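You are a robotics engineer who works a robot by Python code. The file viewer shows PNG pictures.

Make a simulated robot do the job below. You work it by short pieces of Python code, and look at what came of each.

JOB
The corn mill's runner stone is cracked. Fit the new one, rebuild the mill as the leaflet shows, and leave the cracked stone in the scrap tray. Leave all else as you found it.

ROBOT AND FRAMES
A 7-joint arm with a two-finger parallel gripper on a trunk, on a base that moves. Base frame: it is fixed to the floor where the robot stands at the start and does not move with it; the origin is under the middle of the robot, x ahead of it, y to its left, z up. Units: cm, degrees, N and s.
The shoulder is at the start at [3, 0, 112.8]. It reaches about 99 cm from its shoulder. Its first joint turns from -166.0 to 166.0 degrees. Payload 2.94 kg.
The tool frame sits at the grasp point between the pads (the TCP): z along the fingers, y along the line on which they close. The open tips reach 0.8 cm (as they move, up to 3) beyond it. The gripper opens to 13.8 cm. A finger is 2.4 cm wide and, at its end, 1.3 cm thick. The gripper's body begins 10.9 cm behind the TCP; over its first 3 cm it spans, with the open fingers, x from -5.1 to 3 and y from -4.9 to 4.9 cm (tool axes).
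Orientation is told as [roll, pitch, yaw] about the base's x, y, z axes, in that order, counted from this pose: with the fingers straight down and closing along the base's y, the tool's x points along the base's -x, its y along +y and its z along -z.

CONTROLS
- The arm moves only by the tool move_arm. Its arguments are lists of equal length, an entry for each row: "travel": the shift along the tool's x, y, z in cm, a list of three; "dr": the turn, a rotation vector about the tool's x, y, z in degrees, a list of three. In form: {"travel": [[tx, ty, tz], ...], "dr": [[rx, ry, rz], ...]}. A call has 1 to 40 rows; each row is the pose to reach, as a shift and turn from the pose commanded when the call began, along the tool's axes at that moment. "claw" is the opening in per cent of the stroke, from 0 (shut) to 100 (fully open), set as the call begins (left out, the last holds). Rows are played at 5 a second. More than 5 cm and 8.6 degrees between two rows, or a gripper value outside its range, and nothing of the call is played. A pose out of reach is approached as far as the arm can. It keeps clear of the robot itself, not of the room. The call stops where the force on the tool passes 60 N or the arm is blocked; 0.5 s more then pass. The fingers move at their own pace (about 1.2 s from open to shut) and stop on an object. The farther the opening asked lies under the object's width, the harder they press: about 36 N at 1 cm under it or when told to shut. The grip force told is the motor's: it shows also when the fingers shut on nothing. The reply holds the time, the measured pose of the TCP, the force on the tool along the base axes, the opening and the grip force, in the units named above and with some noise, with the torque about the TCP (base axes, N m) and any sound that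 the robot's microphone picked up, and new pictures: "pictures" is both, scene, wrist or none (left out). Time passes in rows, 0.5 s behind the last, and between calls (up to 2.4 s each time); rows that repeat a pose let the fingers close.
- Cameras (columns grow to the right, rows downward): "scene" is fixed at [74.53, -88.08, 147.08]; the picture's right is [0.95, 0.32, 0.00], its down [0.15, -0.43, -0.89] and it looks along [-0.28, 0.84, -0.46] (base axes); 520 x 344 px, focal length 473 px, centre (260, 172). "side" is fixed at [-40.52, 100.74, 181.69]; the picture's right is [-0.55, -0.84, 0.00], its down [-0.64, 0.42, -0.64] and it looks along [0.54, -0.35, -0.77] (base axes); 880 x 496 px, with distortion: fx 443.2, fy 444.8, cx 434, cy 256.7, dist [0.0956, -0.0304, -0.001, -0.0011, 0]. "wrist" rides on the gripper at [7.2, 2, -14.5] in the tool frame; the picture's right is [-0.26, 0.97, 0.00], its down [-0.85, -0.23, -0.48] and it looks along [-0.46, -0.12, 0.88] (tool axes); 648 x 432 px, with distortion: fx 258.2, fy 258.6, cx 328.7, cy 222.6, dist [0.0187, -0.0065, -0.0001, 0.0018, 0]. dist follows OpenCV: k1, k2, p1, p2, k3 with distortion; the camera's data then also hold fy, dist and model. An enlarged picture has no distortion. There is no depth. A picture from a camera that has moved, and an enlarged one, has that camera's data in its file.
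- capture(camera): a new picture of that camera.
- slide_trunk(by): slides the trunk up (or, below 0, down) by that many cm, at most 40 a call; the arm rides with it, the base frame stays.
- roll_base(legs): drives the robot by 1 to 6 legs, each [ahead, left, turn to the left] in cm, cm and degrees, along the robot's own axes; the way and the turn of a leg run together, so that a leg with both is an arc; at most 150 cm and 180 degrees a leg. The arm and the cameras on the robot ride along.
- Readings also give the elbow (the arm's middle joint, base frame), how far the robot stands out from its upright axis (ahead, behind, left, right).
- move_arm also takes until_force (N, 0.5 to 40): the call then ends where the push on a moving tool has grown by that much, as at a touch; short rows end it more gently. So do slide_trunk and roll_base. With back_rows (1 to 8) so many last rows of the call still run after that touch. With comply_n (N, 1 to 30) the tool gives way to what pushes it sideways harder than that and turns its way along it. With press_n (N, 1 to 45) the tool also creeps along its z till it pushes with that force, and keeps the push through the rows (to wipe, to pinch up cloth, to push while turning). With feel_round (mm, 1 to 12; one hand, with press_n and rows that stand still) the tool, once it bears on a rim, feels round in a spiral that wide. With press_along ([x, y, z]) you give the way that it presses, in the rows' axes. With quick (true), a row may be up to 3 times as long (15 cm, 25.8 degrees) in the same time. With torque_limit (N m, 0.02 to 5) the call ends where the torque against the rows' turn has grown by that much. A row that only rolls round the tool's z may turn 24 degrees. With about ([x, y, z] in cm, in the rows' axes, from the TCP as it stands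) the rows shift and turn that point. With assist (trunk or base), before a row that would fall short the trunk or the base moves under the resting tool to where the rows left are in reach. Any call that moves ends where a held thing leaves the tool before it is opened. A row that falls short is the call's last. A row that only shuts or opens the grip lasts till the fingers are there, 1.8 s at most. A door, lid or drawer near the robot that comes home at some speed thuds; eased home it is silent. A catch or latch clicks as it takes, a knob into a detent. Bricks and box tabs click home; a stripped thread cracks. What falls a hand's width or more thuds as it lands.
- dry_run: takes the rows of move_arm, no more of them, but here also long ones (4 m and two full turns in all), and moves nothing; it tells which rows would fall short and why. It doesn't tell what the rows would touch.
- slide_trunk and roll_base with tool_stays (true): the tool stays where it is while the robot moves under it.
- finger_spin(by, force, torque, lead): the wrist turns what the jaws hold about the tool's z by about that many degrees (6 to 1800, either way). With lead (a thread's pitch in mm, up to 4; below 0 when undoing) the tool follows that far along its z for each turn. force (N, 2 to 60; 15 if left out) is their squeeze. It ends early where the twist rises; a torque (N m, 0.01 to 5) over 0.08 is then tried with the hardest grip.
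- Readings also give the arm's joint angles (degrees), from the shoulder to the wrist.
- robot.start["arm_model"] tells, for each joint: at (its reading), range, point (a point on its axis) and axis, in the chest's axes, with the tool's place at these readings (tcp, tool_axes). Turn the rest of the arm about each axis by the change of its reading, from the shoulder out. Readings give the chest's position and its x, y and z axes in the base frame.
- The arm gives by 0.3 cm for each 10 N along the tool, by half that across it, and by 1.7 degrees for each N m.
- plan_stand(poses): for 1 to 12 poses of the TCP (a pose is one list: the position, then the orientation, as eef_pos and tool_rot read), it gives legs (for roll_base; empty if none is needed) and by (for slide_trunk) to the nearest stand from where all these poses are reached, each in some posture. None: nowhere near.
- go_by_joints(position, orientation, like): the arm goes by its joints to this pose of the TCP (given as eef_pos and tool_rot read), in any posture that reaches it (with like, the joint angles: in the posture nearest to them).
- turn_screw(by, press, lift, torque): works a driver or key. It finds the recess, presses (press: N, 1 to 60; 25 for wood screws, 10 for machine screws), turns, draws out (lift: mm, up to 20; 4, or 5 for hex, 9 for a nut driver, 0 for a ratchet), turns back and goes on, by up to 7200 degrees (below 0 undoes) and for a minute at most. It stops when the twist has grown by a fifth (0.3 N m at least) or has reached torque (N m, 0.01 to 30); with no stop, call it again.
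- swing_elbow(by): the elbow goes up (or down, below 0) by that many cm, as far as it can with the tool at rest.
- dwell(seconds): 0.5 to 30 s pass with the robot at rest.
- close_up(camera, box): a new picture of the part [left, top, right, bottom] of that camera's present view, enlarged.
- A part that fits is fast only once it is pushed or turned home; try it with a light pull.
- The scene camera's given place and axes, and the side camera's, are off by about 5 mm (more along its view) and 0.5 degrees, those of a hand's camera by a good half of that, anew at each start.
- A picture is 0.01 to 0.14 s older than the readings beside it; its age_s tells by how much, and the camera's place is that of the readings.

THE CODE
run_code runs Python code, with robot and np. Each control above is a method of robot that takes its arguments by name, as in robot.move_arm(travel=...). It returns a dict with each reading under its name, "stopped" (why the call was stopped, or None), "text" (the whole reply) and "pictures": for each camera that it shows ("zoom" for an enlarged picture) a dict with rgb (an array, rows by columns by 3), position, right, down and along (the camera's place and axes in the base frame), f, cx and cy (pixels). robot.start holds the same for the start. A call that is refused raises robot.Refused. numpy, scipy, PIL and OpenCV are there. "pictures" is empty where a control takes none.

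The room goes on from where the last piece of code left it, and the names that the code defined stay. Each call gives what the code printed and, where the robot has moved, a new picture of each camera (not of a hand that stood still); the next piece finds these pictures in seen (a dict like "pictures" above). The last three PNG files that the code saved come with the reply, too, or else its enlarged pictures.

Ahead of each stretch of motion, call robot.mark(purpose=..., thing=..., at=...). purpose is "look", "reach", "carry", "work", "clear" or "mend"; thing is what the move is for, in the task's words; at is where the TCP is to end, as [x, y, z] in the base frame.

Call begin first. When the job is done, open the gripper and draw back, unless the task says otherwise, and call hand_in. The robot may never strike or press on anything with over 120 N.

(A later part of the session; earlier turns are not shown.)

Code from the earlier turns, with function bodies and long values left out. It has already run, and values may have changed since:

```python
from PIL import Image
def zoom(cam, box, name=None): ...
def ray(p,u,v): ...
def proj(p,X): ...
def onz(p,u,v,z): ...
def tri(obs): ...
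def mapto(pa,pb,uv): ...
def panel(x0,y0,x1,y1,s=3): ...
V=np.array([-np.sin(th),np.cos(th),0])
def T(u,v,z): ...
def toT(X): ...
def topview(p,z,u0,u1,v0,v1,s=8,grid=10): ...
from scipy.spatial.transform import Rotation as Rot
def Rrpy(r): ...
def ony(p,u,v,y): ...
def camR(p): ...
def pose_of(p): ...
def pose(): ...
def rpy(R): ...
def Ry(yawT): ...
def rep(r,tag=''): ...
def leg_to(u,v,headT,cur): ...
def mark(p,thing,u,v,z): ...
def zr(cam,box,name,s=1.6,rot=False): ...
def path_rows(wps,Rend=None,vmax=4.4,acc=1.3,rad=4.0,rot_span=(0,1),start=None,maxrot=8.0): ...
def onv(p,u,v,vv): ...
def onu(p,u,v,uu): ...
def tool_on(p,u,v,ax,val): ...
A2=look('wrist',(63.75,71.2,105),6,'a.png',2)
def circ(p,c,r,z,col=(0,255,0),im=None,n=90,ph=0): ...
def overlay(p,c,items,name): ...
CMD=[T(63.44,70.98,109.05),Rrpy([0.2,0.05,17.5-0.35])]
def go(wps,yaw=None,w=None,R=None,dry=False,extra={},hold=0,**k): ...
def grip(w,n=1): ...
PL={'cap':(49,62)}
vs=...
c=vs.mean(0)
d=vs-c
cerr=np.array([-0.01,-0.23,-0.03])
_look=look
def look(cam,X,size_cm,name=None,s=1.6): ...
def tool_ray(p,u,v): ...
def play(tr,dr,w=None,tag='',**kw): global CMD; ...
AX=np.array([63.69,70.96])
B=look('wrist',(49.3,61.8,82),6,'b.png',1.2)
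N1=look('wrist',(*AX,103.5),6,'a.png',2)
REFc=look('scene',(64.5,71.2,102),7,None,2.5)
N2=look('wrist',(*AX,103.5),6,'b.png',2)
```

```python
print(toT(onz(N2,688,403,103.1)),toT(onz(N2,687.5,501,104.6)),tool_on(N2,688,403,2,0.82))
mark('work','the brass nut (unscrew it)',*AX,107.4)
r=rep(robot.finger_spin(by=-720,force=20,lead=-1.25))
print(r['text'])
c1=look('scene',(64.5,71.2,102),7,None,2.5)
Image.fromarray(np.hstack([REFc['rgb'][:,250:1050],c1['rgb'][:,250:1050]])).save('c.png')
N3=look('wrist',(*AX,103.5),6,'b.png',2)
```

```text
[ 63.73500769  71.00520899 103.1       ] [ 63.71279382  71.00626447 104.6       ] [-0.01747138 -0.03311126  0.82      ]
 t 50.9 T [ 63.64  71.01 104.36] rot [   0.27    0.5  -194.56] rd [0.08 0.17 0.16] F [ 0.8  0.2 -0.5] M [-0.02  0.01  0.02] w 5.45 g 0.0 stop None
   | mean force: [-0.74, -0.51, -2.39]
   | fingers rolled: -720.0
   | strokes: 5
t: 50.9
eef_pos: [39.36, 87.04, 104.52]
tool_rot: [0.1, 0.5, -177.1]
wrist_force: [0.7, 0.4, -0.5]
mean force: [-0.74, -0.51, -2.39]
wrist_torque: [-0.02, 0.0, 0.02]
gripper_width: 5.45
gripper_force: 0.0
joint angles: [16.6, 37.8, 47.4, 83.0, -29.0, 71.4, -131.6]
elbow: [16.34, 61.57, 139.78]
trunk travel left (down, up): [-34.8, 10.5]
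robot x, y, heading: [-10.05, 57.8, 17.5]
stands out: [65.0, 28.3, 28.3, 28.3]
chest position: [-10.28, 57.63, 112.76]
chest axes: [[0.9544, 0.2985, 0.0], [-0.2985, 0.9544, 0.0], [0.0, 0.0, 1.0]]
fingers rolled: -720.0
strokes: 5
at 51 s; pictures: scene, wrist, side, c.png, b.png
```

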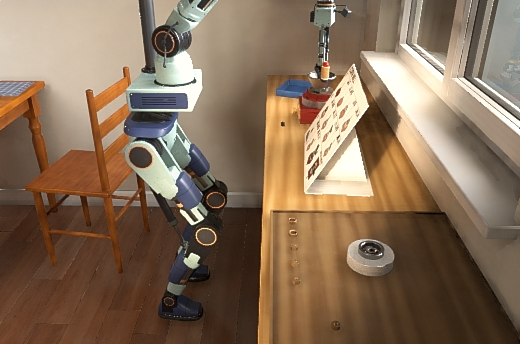

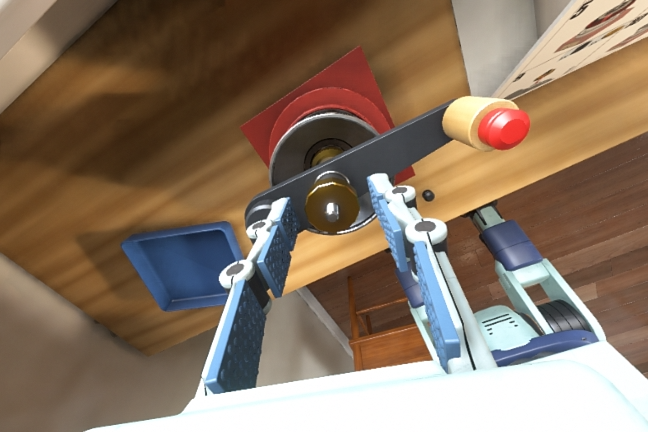

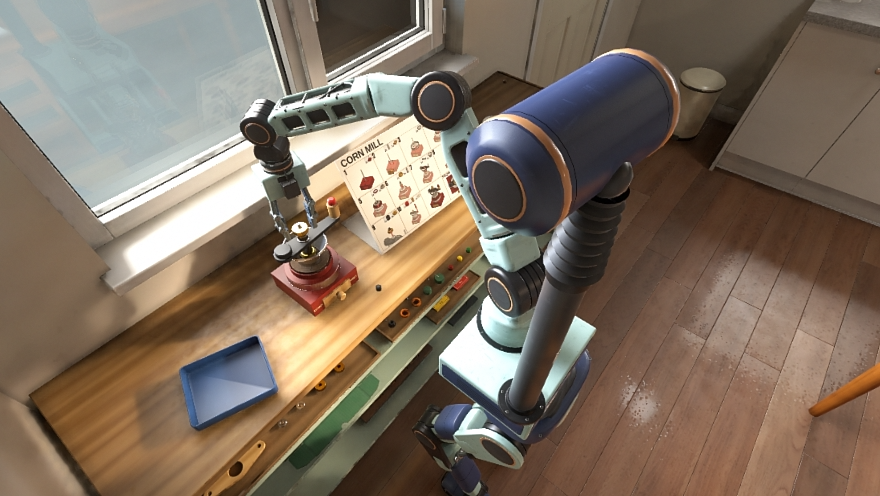

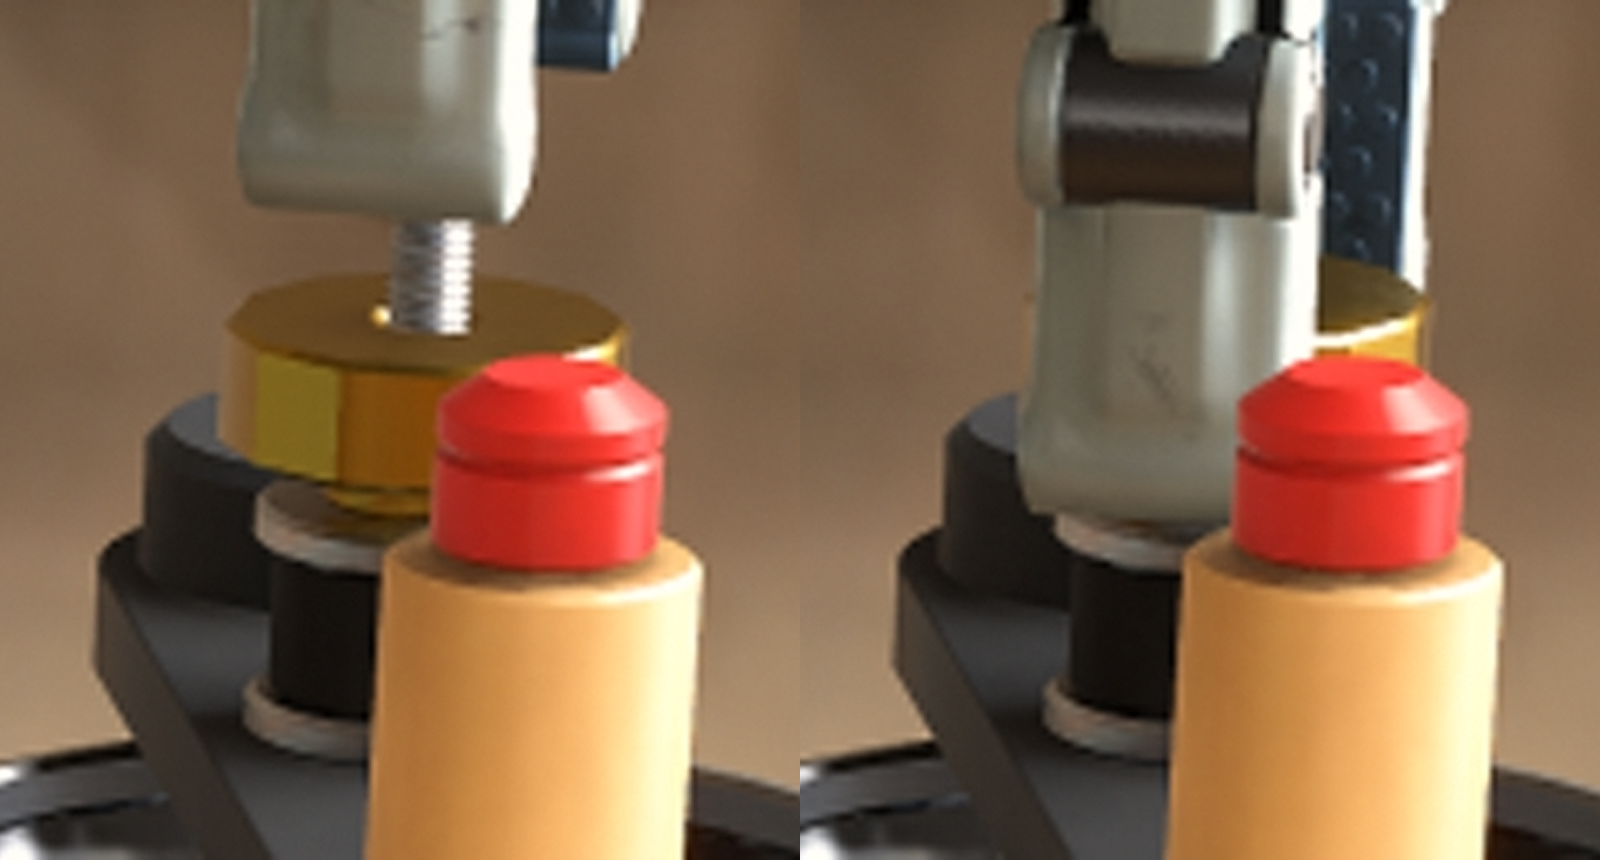

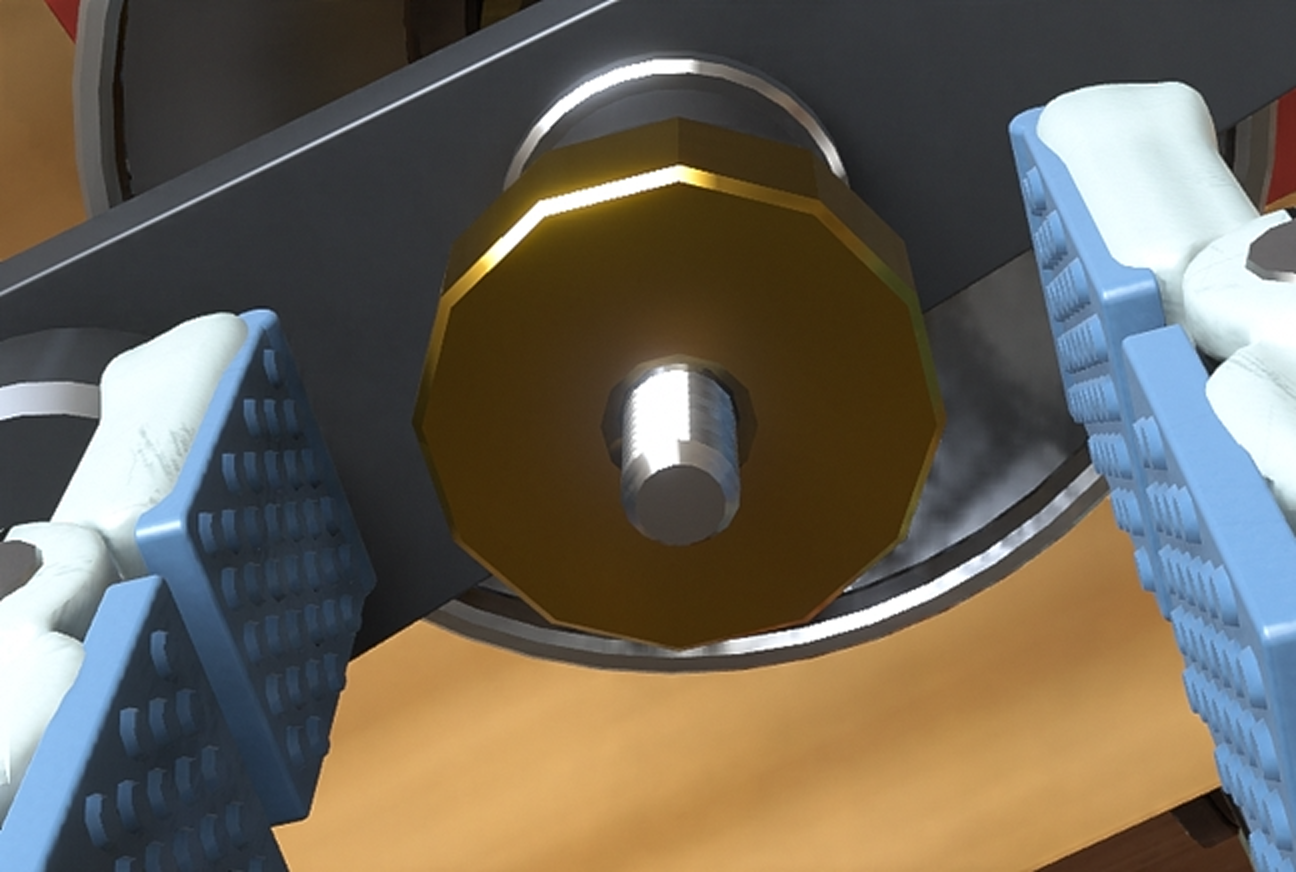

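```python
import time
X,e=tri([(N2,687.5,501),(N3,680,505)]);print(toT(X),e)
X,e=tri([(N2,687.5,501),(N3,680,505),(N1,675,475)]);print(toT(X),e)
print(toT(onz(N3,680,505,104.6)),toT(onz(N3,679,424,103.35)))
t0=time.time();spun=720
r=rep(robot.finger_spin(by=-1800,force=15,lead=-1.25));spun+=-r['fingers rolled']
print(time.time()-t0,spun)
c1=look('scene',(64.5,71.2,102),7,None,2.5)
Image.fromarray(np.hstack([REFc['rgb'][:,250:1050],c1['rgb'][:,250:1050]])).save('c.png')
N4=look('wrist',(*AX,104),6,'b.png',1.4)
```

```text
[ 63.68132699  71.00446716 104.64991304] [0.02, 0.02]
[ 63.65423998  70.99148187 104.62143111] [0.05, 0.01, 0.06]
[ 63.65093237  71.00139483 104.6       ] [ 63.64807883  70.99106459 103.35      ]
 t 90.6 T [ 63.71  70.9  105.19] rot [   0.42    0.77 -155.05] rd [-0.06  0.03  0.01] F [ 0.8  0.4 -1.2] M [-0.01  0.    0.01] w 3.67 g 35.0 stop it has come off its thread and is still held
   | fingers rolled: -940.0
   | strokes: 6
   | stopped: it has come off its thread and is still held
118.27401161193848 1660.0
at 91 s; pictures: scene, wrist, side, c.png, b.png
```

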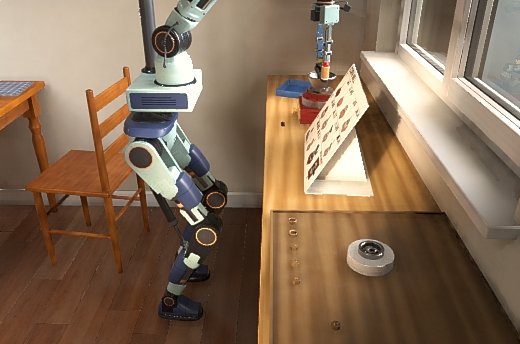

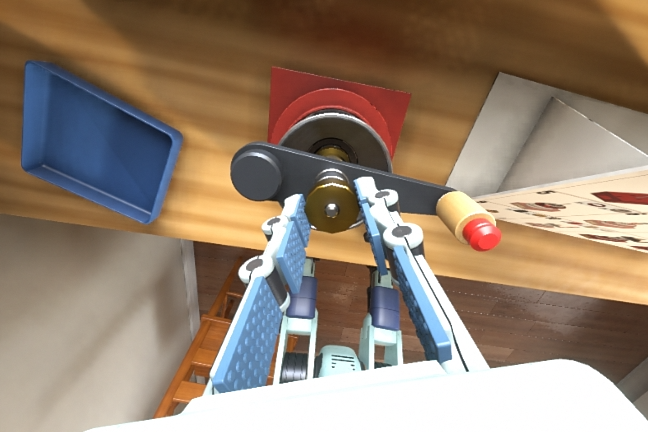

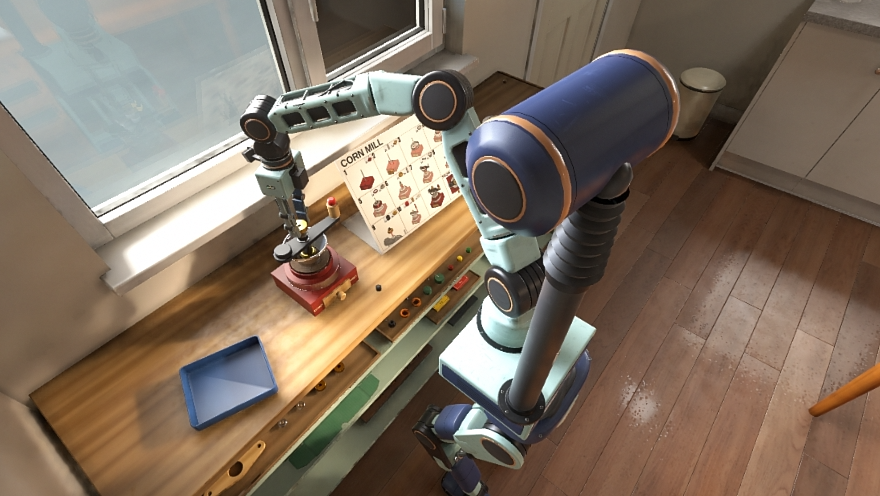

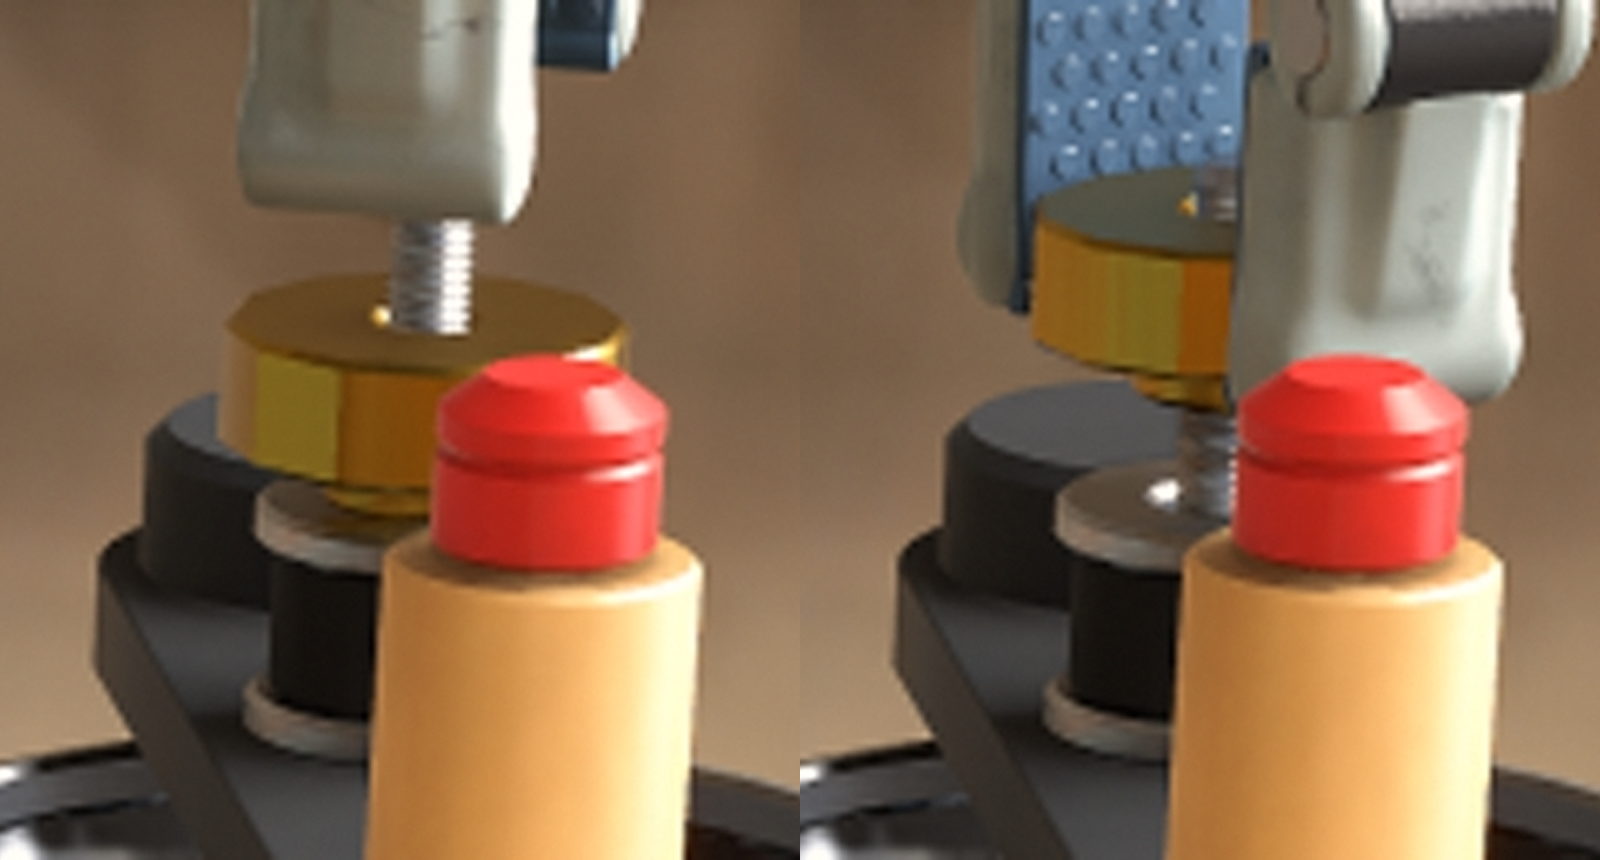

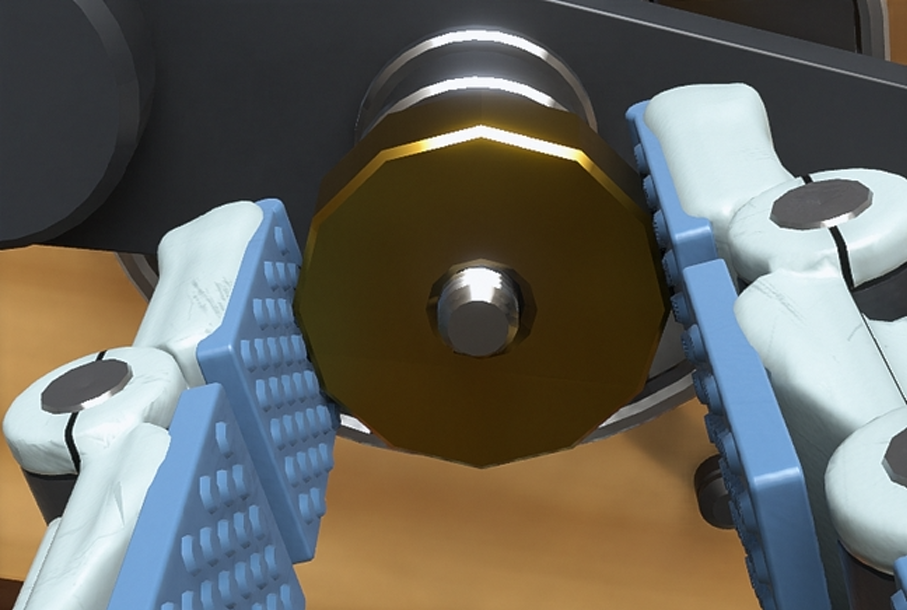

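```python
AX=np.array([63.68,71.0])
P,R=pose();CMD=[P.copy(),Ry(-155)]
print(toT(onz(N4,478,328,104.63)))
mark('carry','the brass nut',49,55,83.4)
r=go([(63.71,70.93,108.8)],acc=0.5,extra=dict(until_force=8))
c1=look('scene',(64.5,71.2,102),9,'c.png',2.5)
N5=look('wrist',(*AX,103),8,'b.png',1.6)
```

```text
[ 63.66717239  70.93168462 104.63      ]
go5 t 92.5 T [ 63.56  70.98 108.83] rot [   0.34    0.83 -154.99] rd [ 0.19  0.01 -0.08] F [ 0.3  0.5 -1.4] M [-0.01 -0.02  0.01] w 3.67 g 35.7 stop None
   | joints allow a turn about the tool's z of: [360.0, -20.0]
   cmd [ 63.71  70.93 108.8 ] err [-0.15  0.05  0.03] [ 0.05 -0.9   0.01]
at 92 s; pictures: scene, wrist, side, c.png, b.png
```

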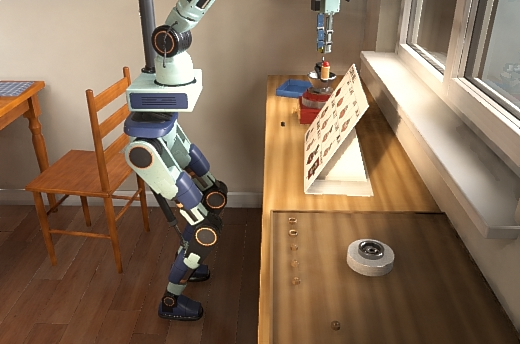

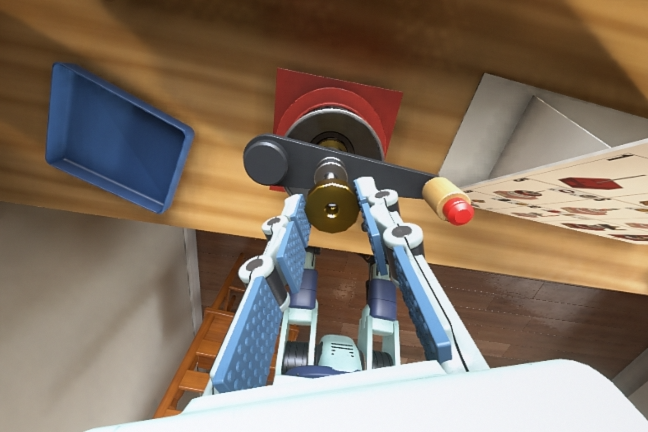

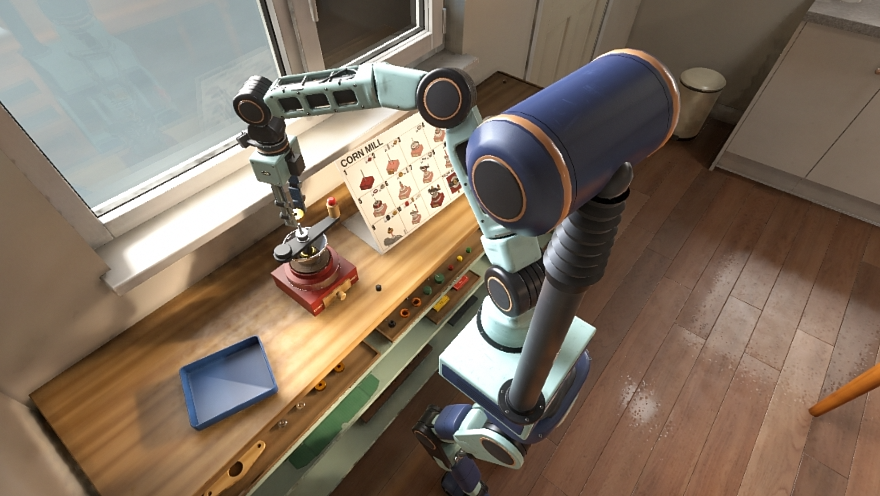

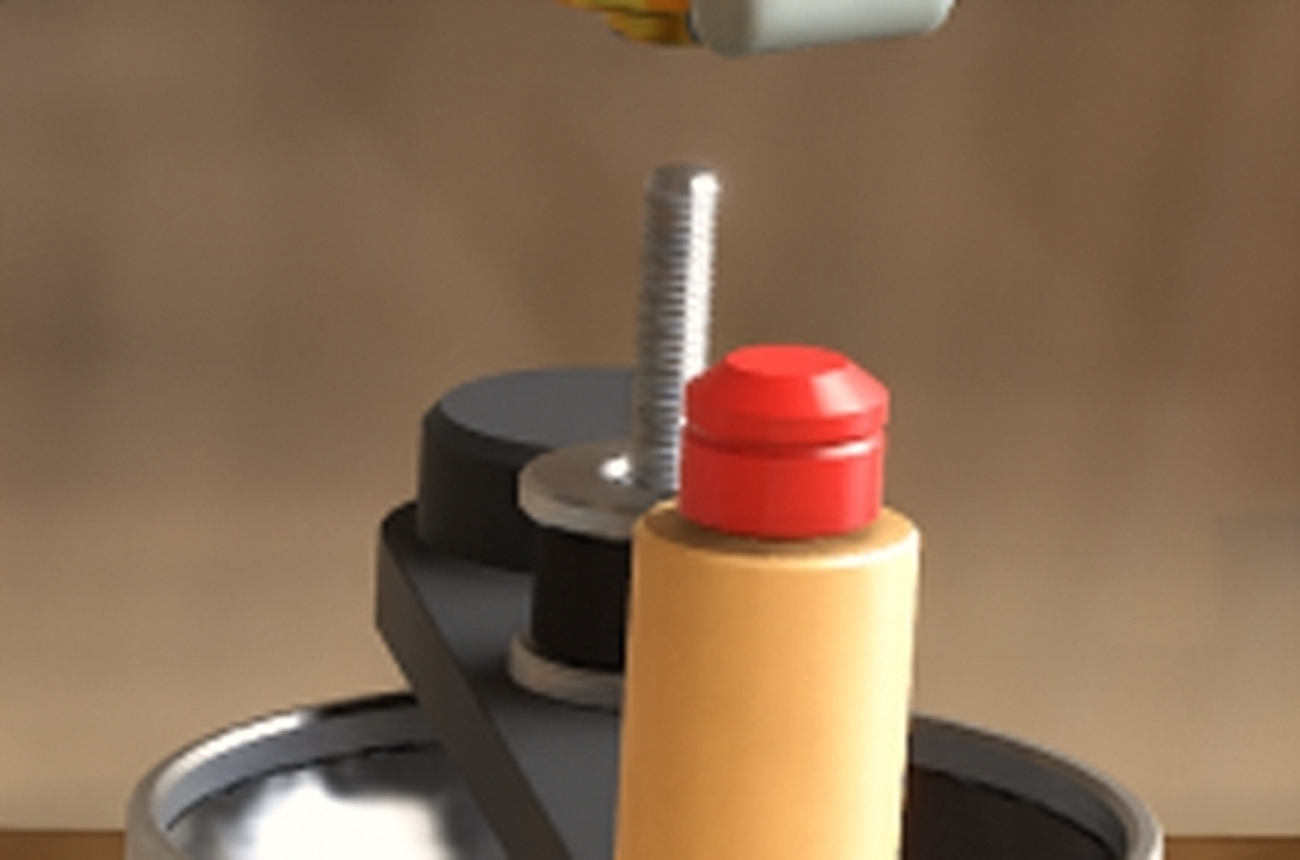

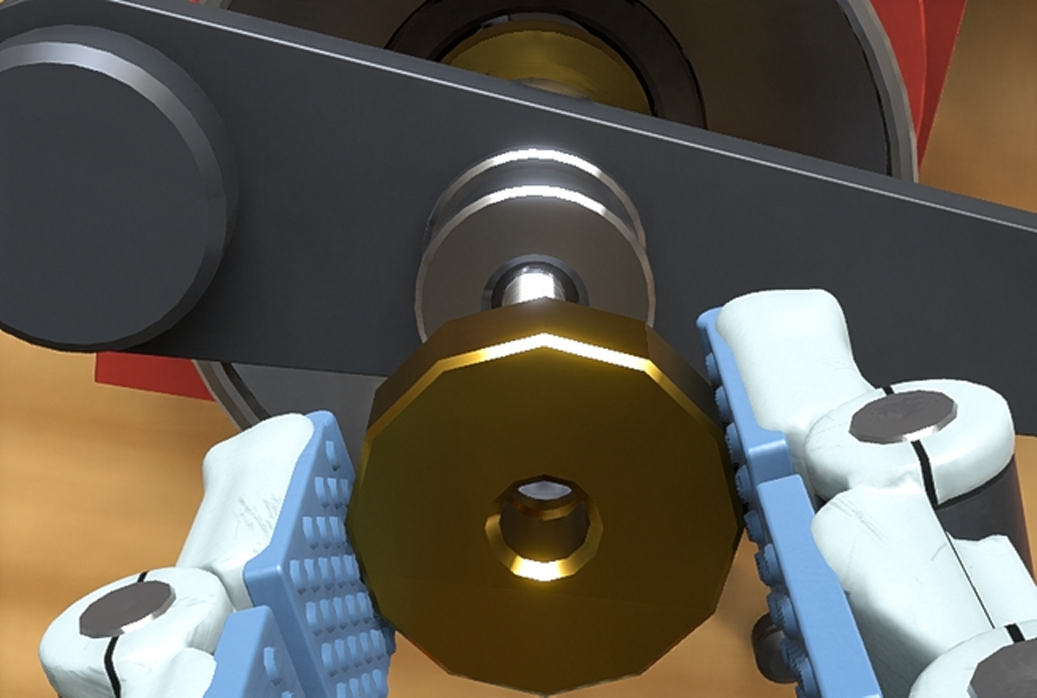

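```python
CMD=[T(63.62,70.96,108.85),Rot.from_rotvec(V*-0.8,degrees=True).as_matrix()@Ry(-155)]
r=go([(50,61,109),(49,55,95),(49,55,84.4)],90,rad=[7,7],rot_span=(0,0.85))
r=go([(49,55,82.8)],acc=0.2,vmax=0.2,extra=dict(until_force=2.5))
Bc=look('scene',(49.7,55,82),10,'c.png',2)
B=look('wrist',(49,55,82),7,'b.png',1.4)
```

```text
go20 t 96.9 T [49.13 54.99 84.33] rot [-1.600e-01 -9.000e-02  9.013e+01] rd [ 0.06  0.13 -0.19] F [ 0.4  0.7 -1.5] M [ 0.01 -0.03  0.01] w 3.67 g 35.3 stop None
   | joints allow a turn about the tool's z of: [320.0, -130.0]
   cmd [49.  55.  84.4] err [ 0.13 -0.01 -0.07] [ 0.09 -0.16  0.13]
go9 t 98.8 T [49.27 54.99 83.4 ] rot [-2.000e-01 -6.000e-02  9.007e+01] rd [-0.1   0.17 -0.06] F [0.1 0.3 0.2] M [-0.04  0.01 -0.01] w 3.67 g 35.4 stop stopped in row 7: the force on the tool changed by as much as was asked; the commanded pose now lies on the row's line, as far along as the tool got
   | joints allow a turn about the tool's z of: [320.0, -140.0]
   | stopped in row 7: the force on the tool changed by as much as was asked; the commanded pose now lies on the row's line, as far along as the tool got
   cmd [49.  55.  83.4] err [ 0.27 -0.01  0.  ] [ 0.06 -0.2   0.07]
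at 99 s; pictures: scene, wrist, side, c.png, b.png
```

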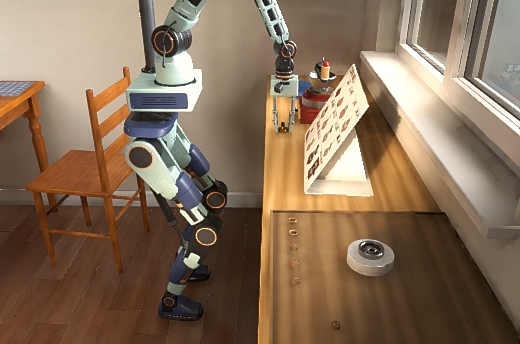

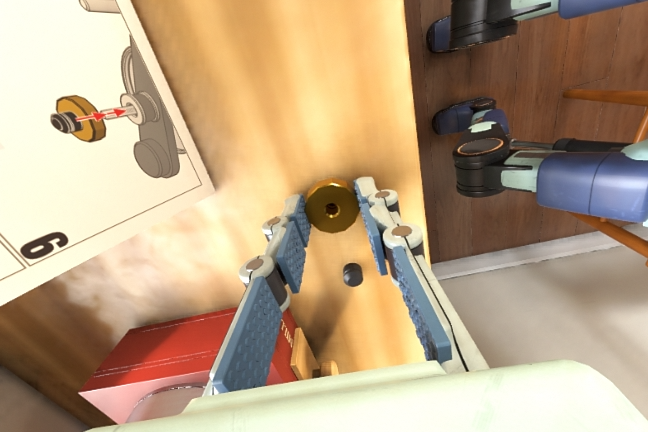

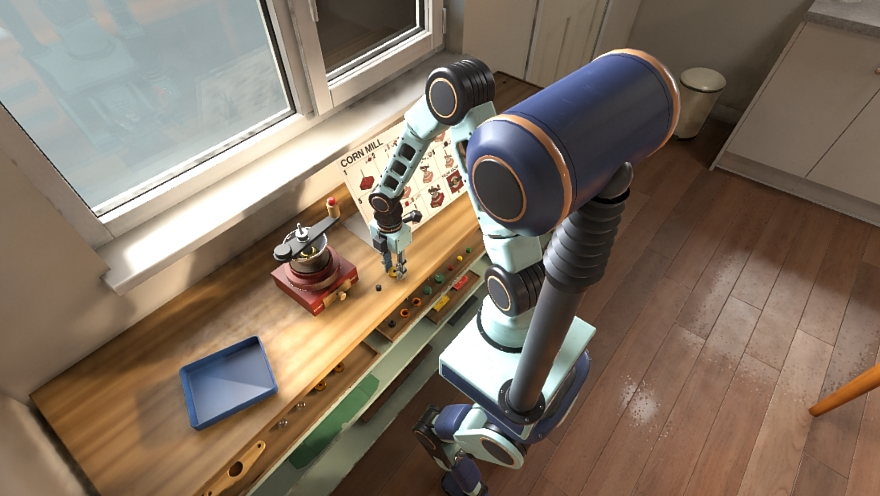

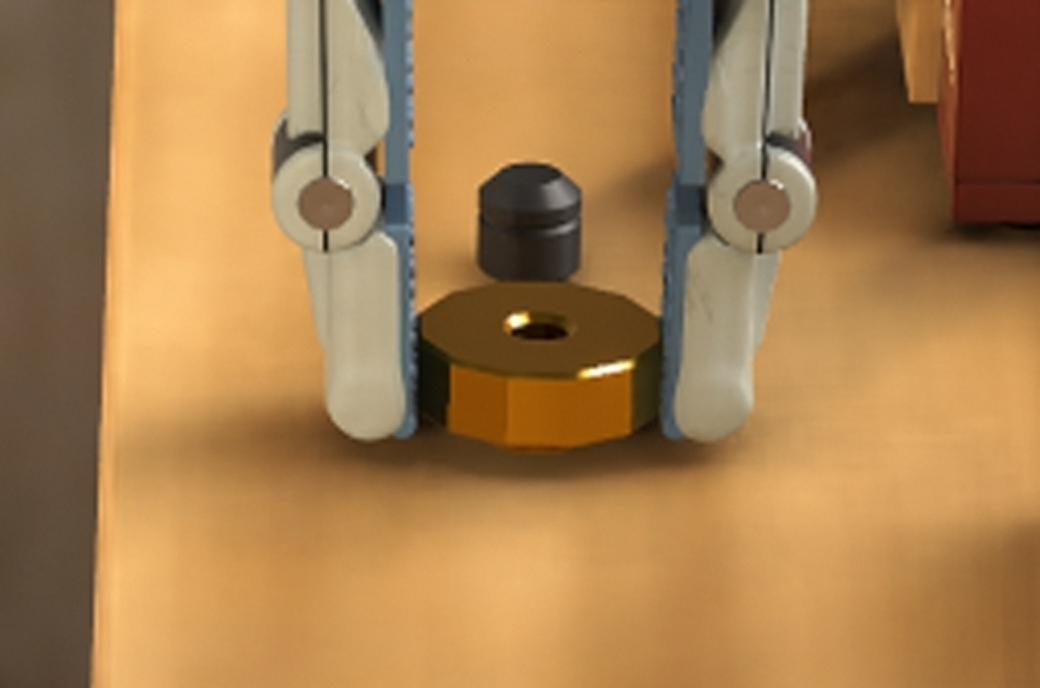

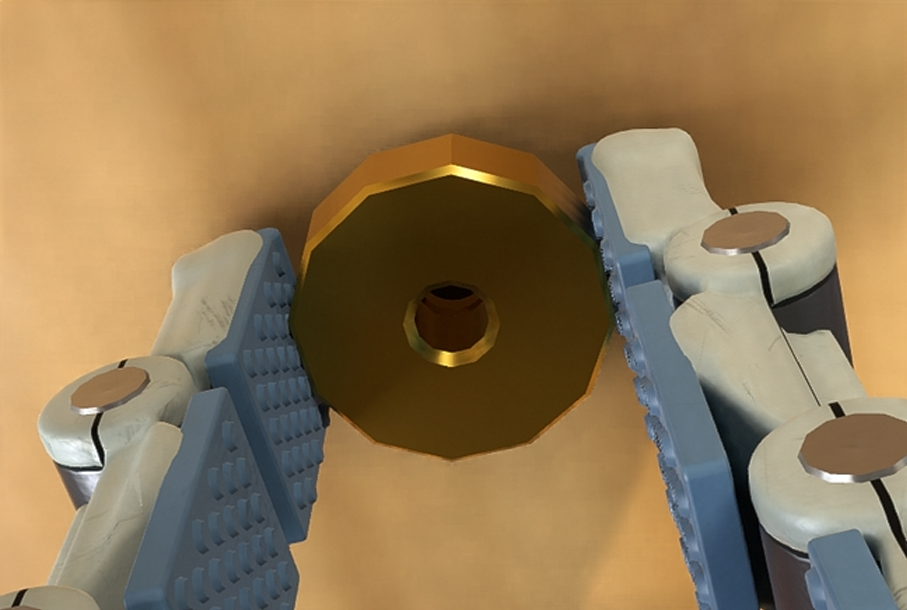

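```python
mark('clear','the brass nut',49,55,88)
grip(4.7)
PL['nut_tcp']=toT(pose()[0])
Bn=look('wrist',(49,55,82),7,'b.png',1.4)
mark('reach','the two washers and the rubber buffer',*AX,101.5)
r=go([(49,55,96),(51,62,109.5),(*AX,109.5),(*AX,105.0)],90,rad=[7,7,2.5])
N1=look('wrist',(*AX,101.5),7,'a.png',2)
c1=look('scene',(64.5,71.2,102),9,'c.png',2.5)
```

```text
grip t 99.3 T [49.26 55.   83.4 ] rot [-2.000e-01 -6.000e-02  9.007e+01] rd [-0.09  0.17 -0.06] F [-0.5  0.3 -0.7] M [-0.03 -0.01  0.02] w 4.74 g 0.0 stop None
   | mean force: [-0.18, 0.11, 0.03]
   | joints allow a turn about the tool's z of: [320.0, -140.0]
   cmd [49.  55.  83.4] err [ 0.26 -0.   -0.  ] [ 0.06 -0.2   0.07]
go13 t 102.5 T [ 63.75  71.06 104.81] rot [-5.000e-02 -6.000e-02  9.017e+01] rd [ 0.23 -0.1   0.01] F [-0.1 -0.1  0.4] M [-0.03  0.01 -0.01] w 4.74 g 0.0 stop None
   | joints allow a turn about the tool's z of: [280.0, -130.0]
   cmd [ 63.68  71.   105.  ] err [ 0.07  0.06 -0.19] [ 0.06 -0.05  0.17]
at 103 s; pictures: scene, wrist, side, b.png, a.png, c.png
```

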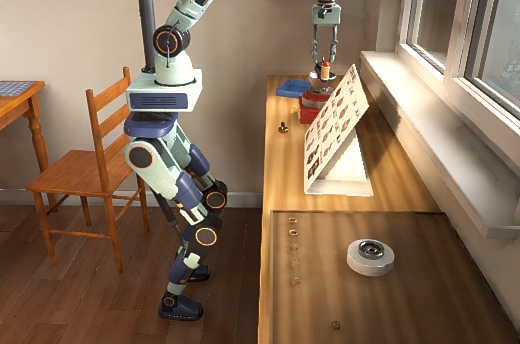

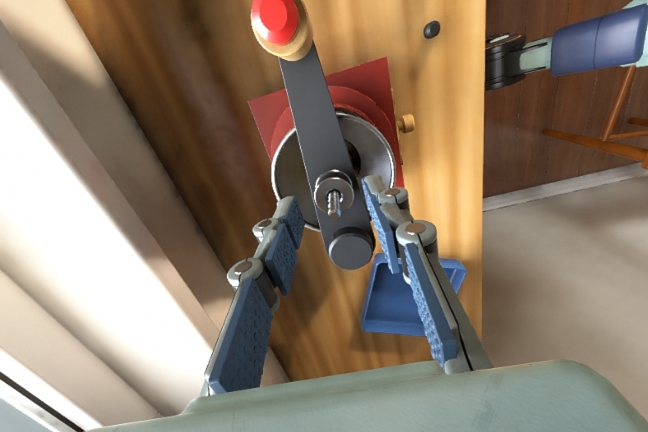

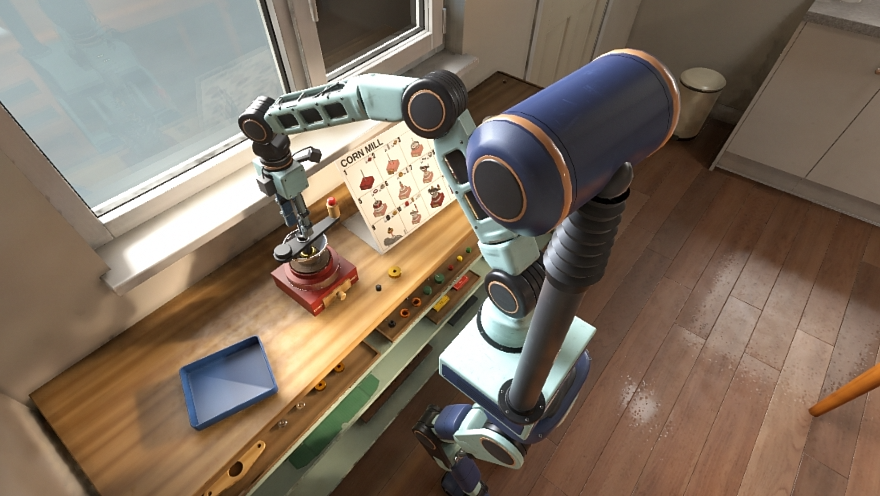

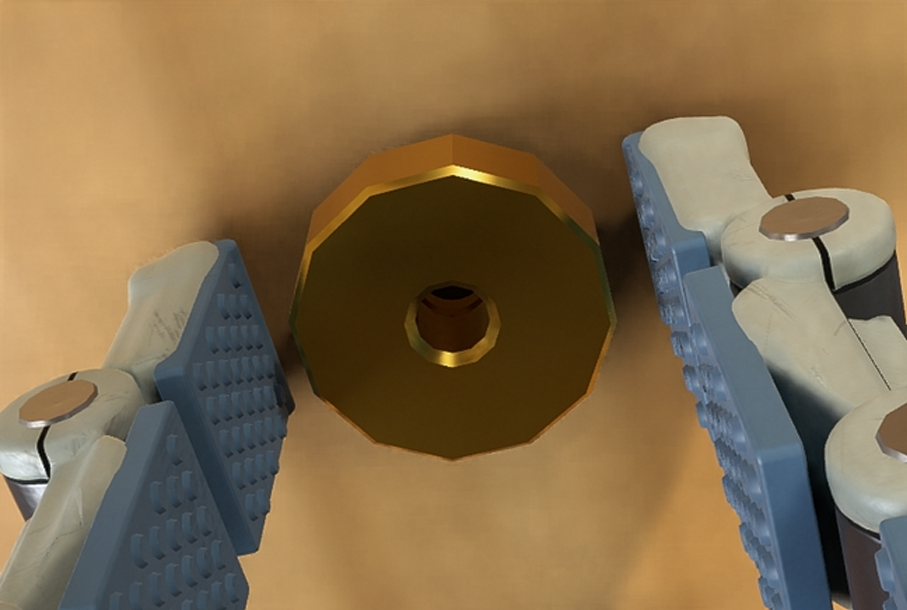

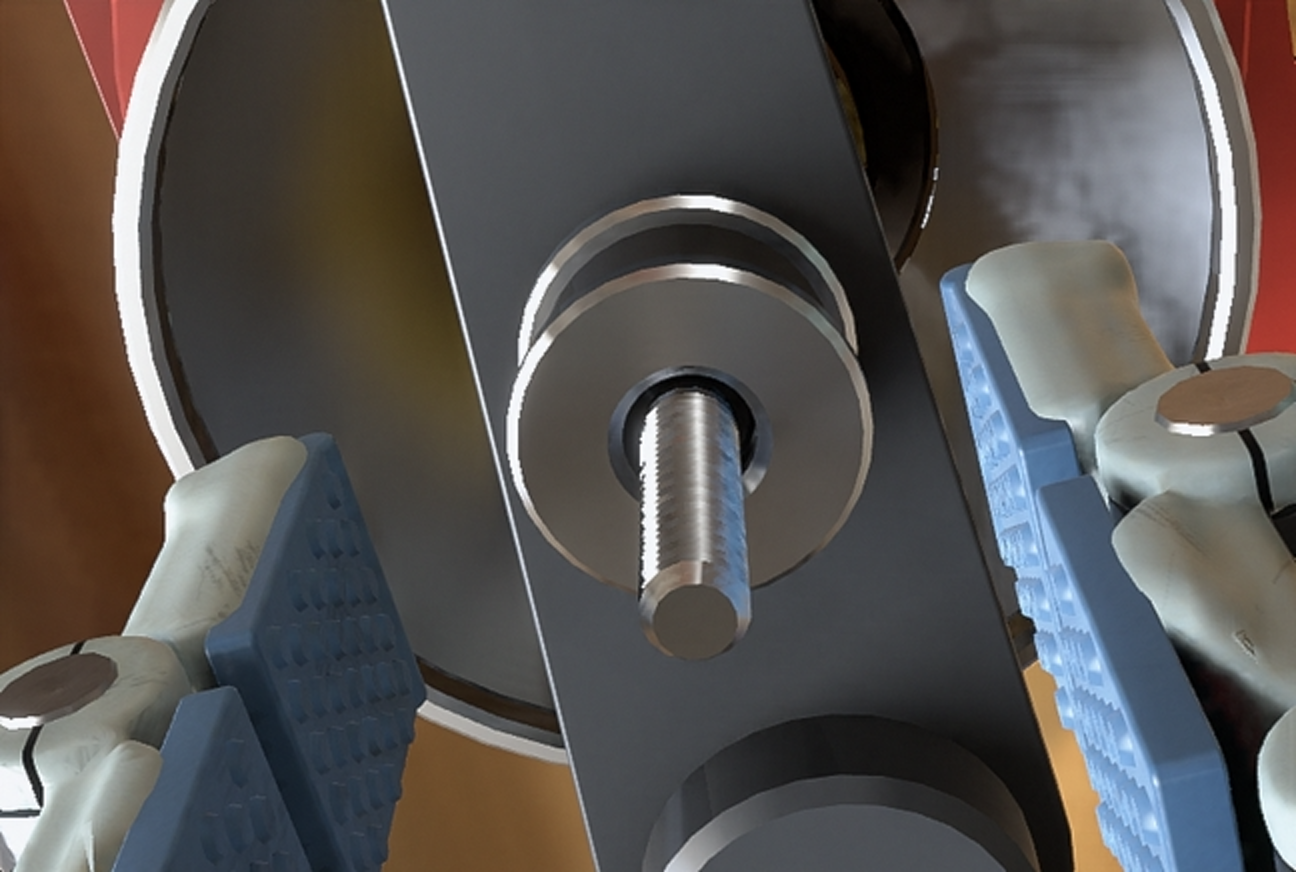

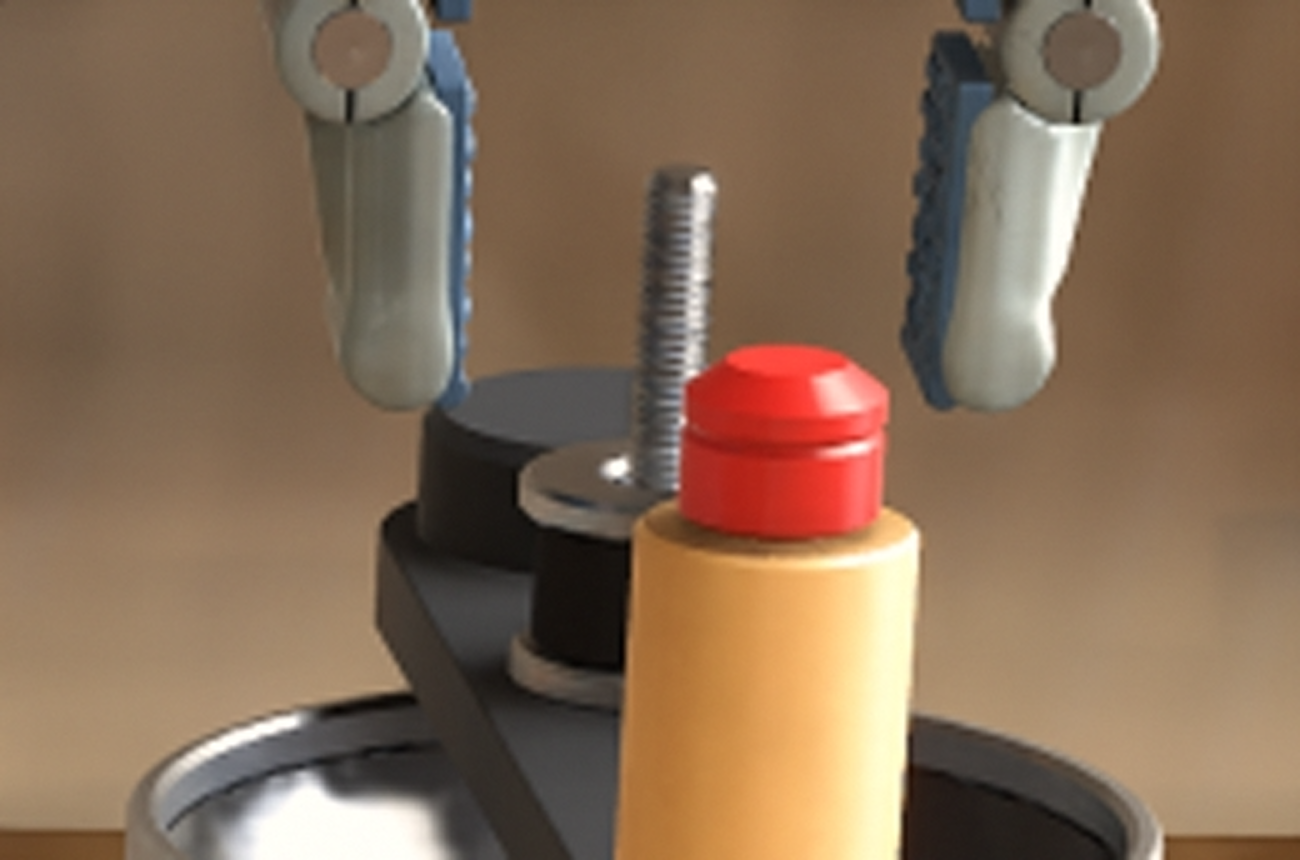

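```python
print(toT(onz(N1,695,621,104.63)),toT(onz(N1,690,443,101.35)))
print(toT(onz(N1,507,430,101.25)),toT(onz(N1,873,430,101.25)))
for uv in [(386,0),(598,870),(810,0),(1060,870)]: print(toT(onz(N1,*uv,99.2)).round(2))
r=go([(AX[0]-0.06,AX[1]-0.05,102.3)],acc=0.5,w=3.45,extra=dict(until_force=3))
if not r['stopped']: r=go([(AX[0]-0.06,AX[1]-0.05,101.1)],acc=0.15,vmax=0.15,extra=dict(until_force=2))
N2=look('wrist',(*AX,100.5),7,'a.png',2)
c1=look('scene',(64.5,71.2,101),9,'c.png',2.5)
```

```text
[ 63.63306896  71.18355143 104.63      ] [ 63.62359675  71.22864226 101.35      ]
[ 65.05350875  70.77072986 101.25      ] [ 62.15421323  71.5458701  101.25      ]
[65.27 67.59 99.2 ]
[65.87 76.37 99.2 ]
[61.85 68.5  99.2 ]
[61.37 77.58 99.2 ]
go4 t 104.1 T [ 63.76  71.02 102.25] rot [-7.000e-02 -1.000e-02  9.005e+01] rd [-0.19 -0.09 -0.05] F [-0.3 -0.1 -0.6] M [ 0.03 -0.03  0.01] w 3.4 g 0.1 stop None
   | joints allow a turn about the tool's z of: [290.0, -130.0]
   cmd [ 63.62  70.95 102.3 ] err [ 0.14  0.07 -0.05] [ 0.01 -0.07  0.05]
go8 t 106.1 T [ 63.58  70.96 101.59] rot [-8.000e-02 -0.000e+00  9.013e+01] rd [-0.    0.12  0.08] F [ 0.1 -0.3 -0.1] M [0.   0.04 0.01] w 3.4 g 0.1 stop stopped in row 7: the force on the tool changed by as much as was asked; the commanded pose now lies on the row's line, as far along as the tool got
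   | joints allow a turn about the tool's z of: [290.0, -130.0]
   | stopped in row 7: the force on the tool changed by as much as was asked; the commanded pose now lies on the row's line, as far along as the tool got
   cmd [ 63.62  70.95 101.59] err [-0.04  0.01 -0.  ] [ 0.   -0.08  0.13]
at 106 s; pictures: scene, wrist, side, a.png, c.png
```

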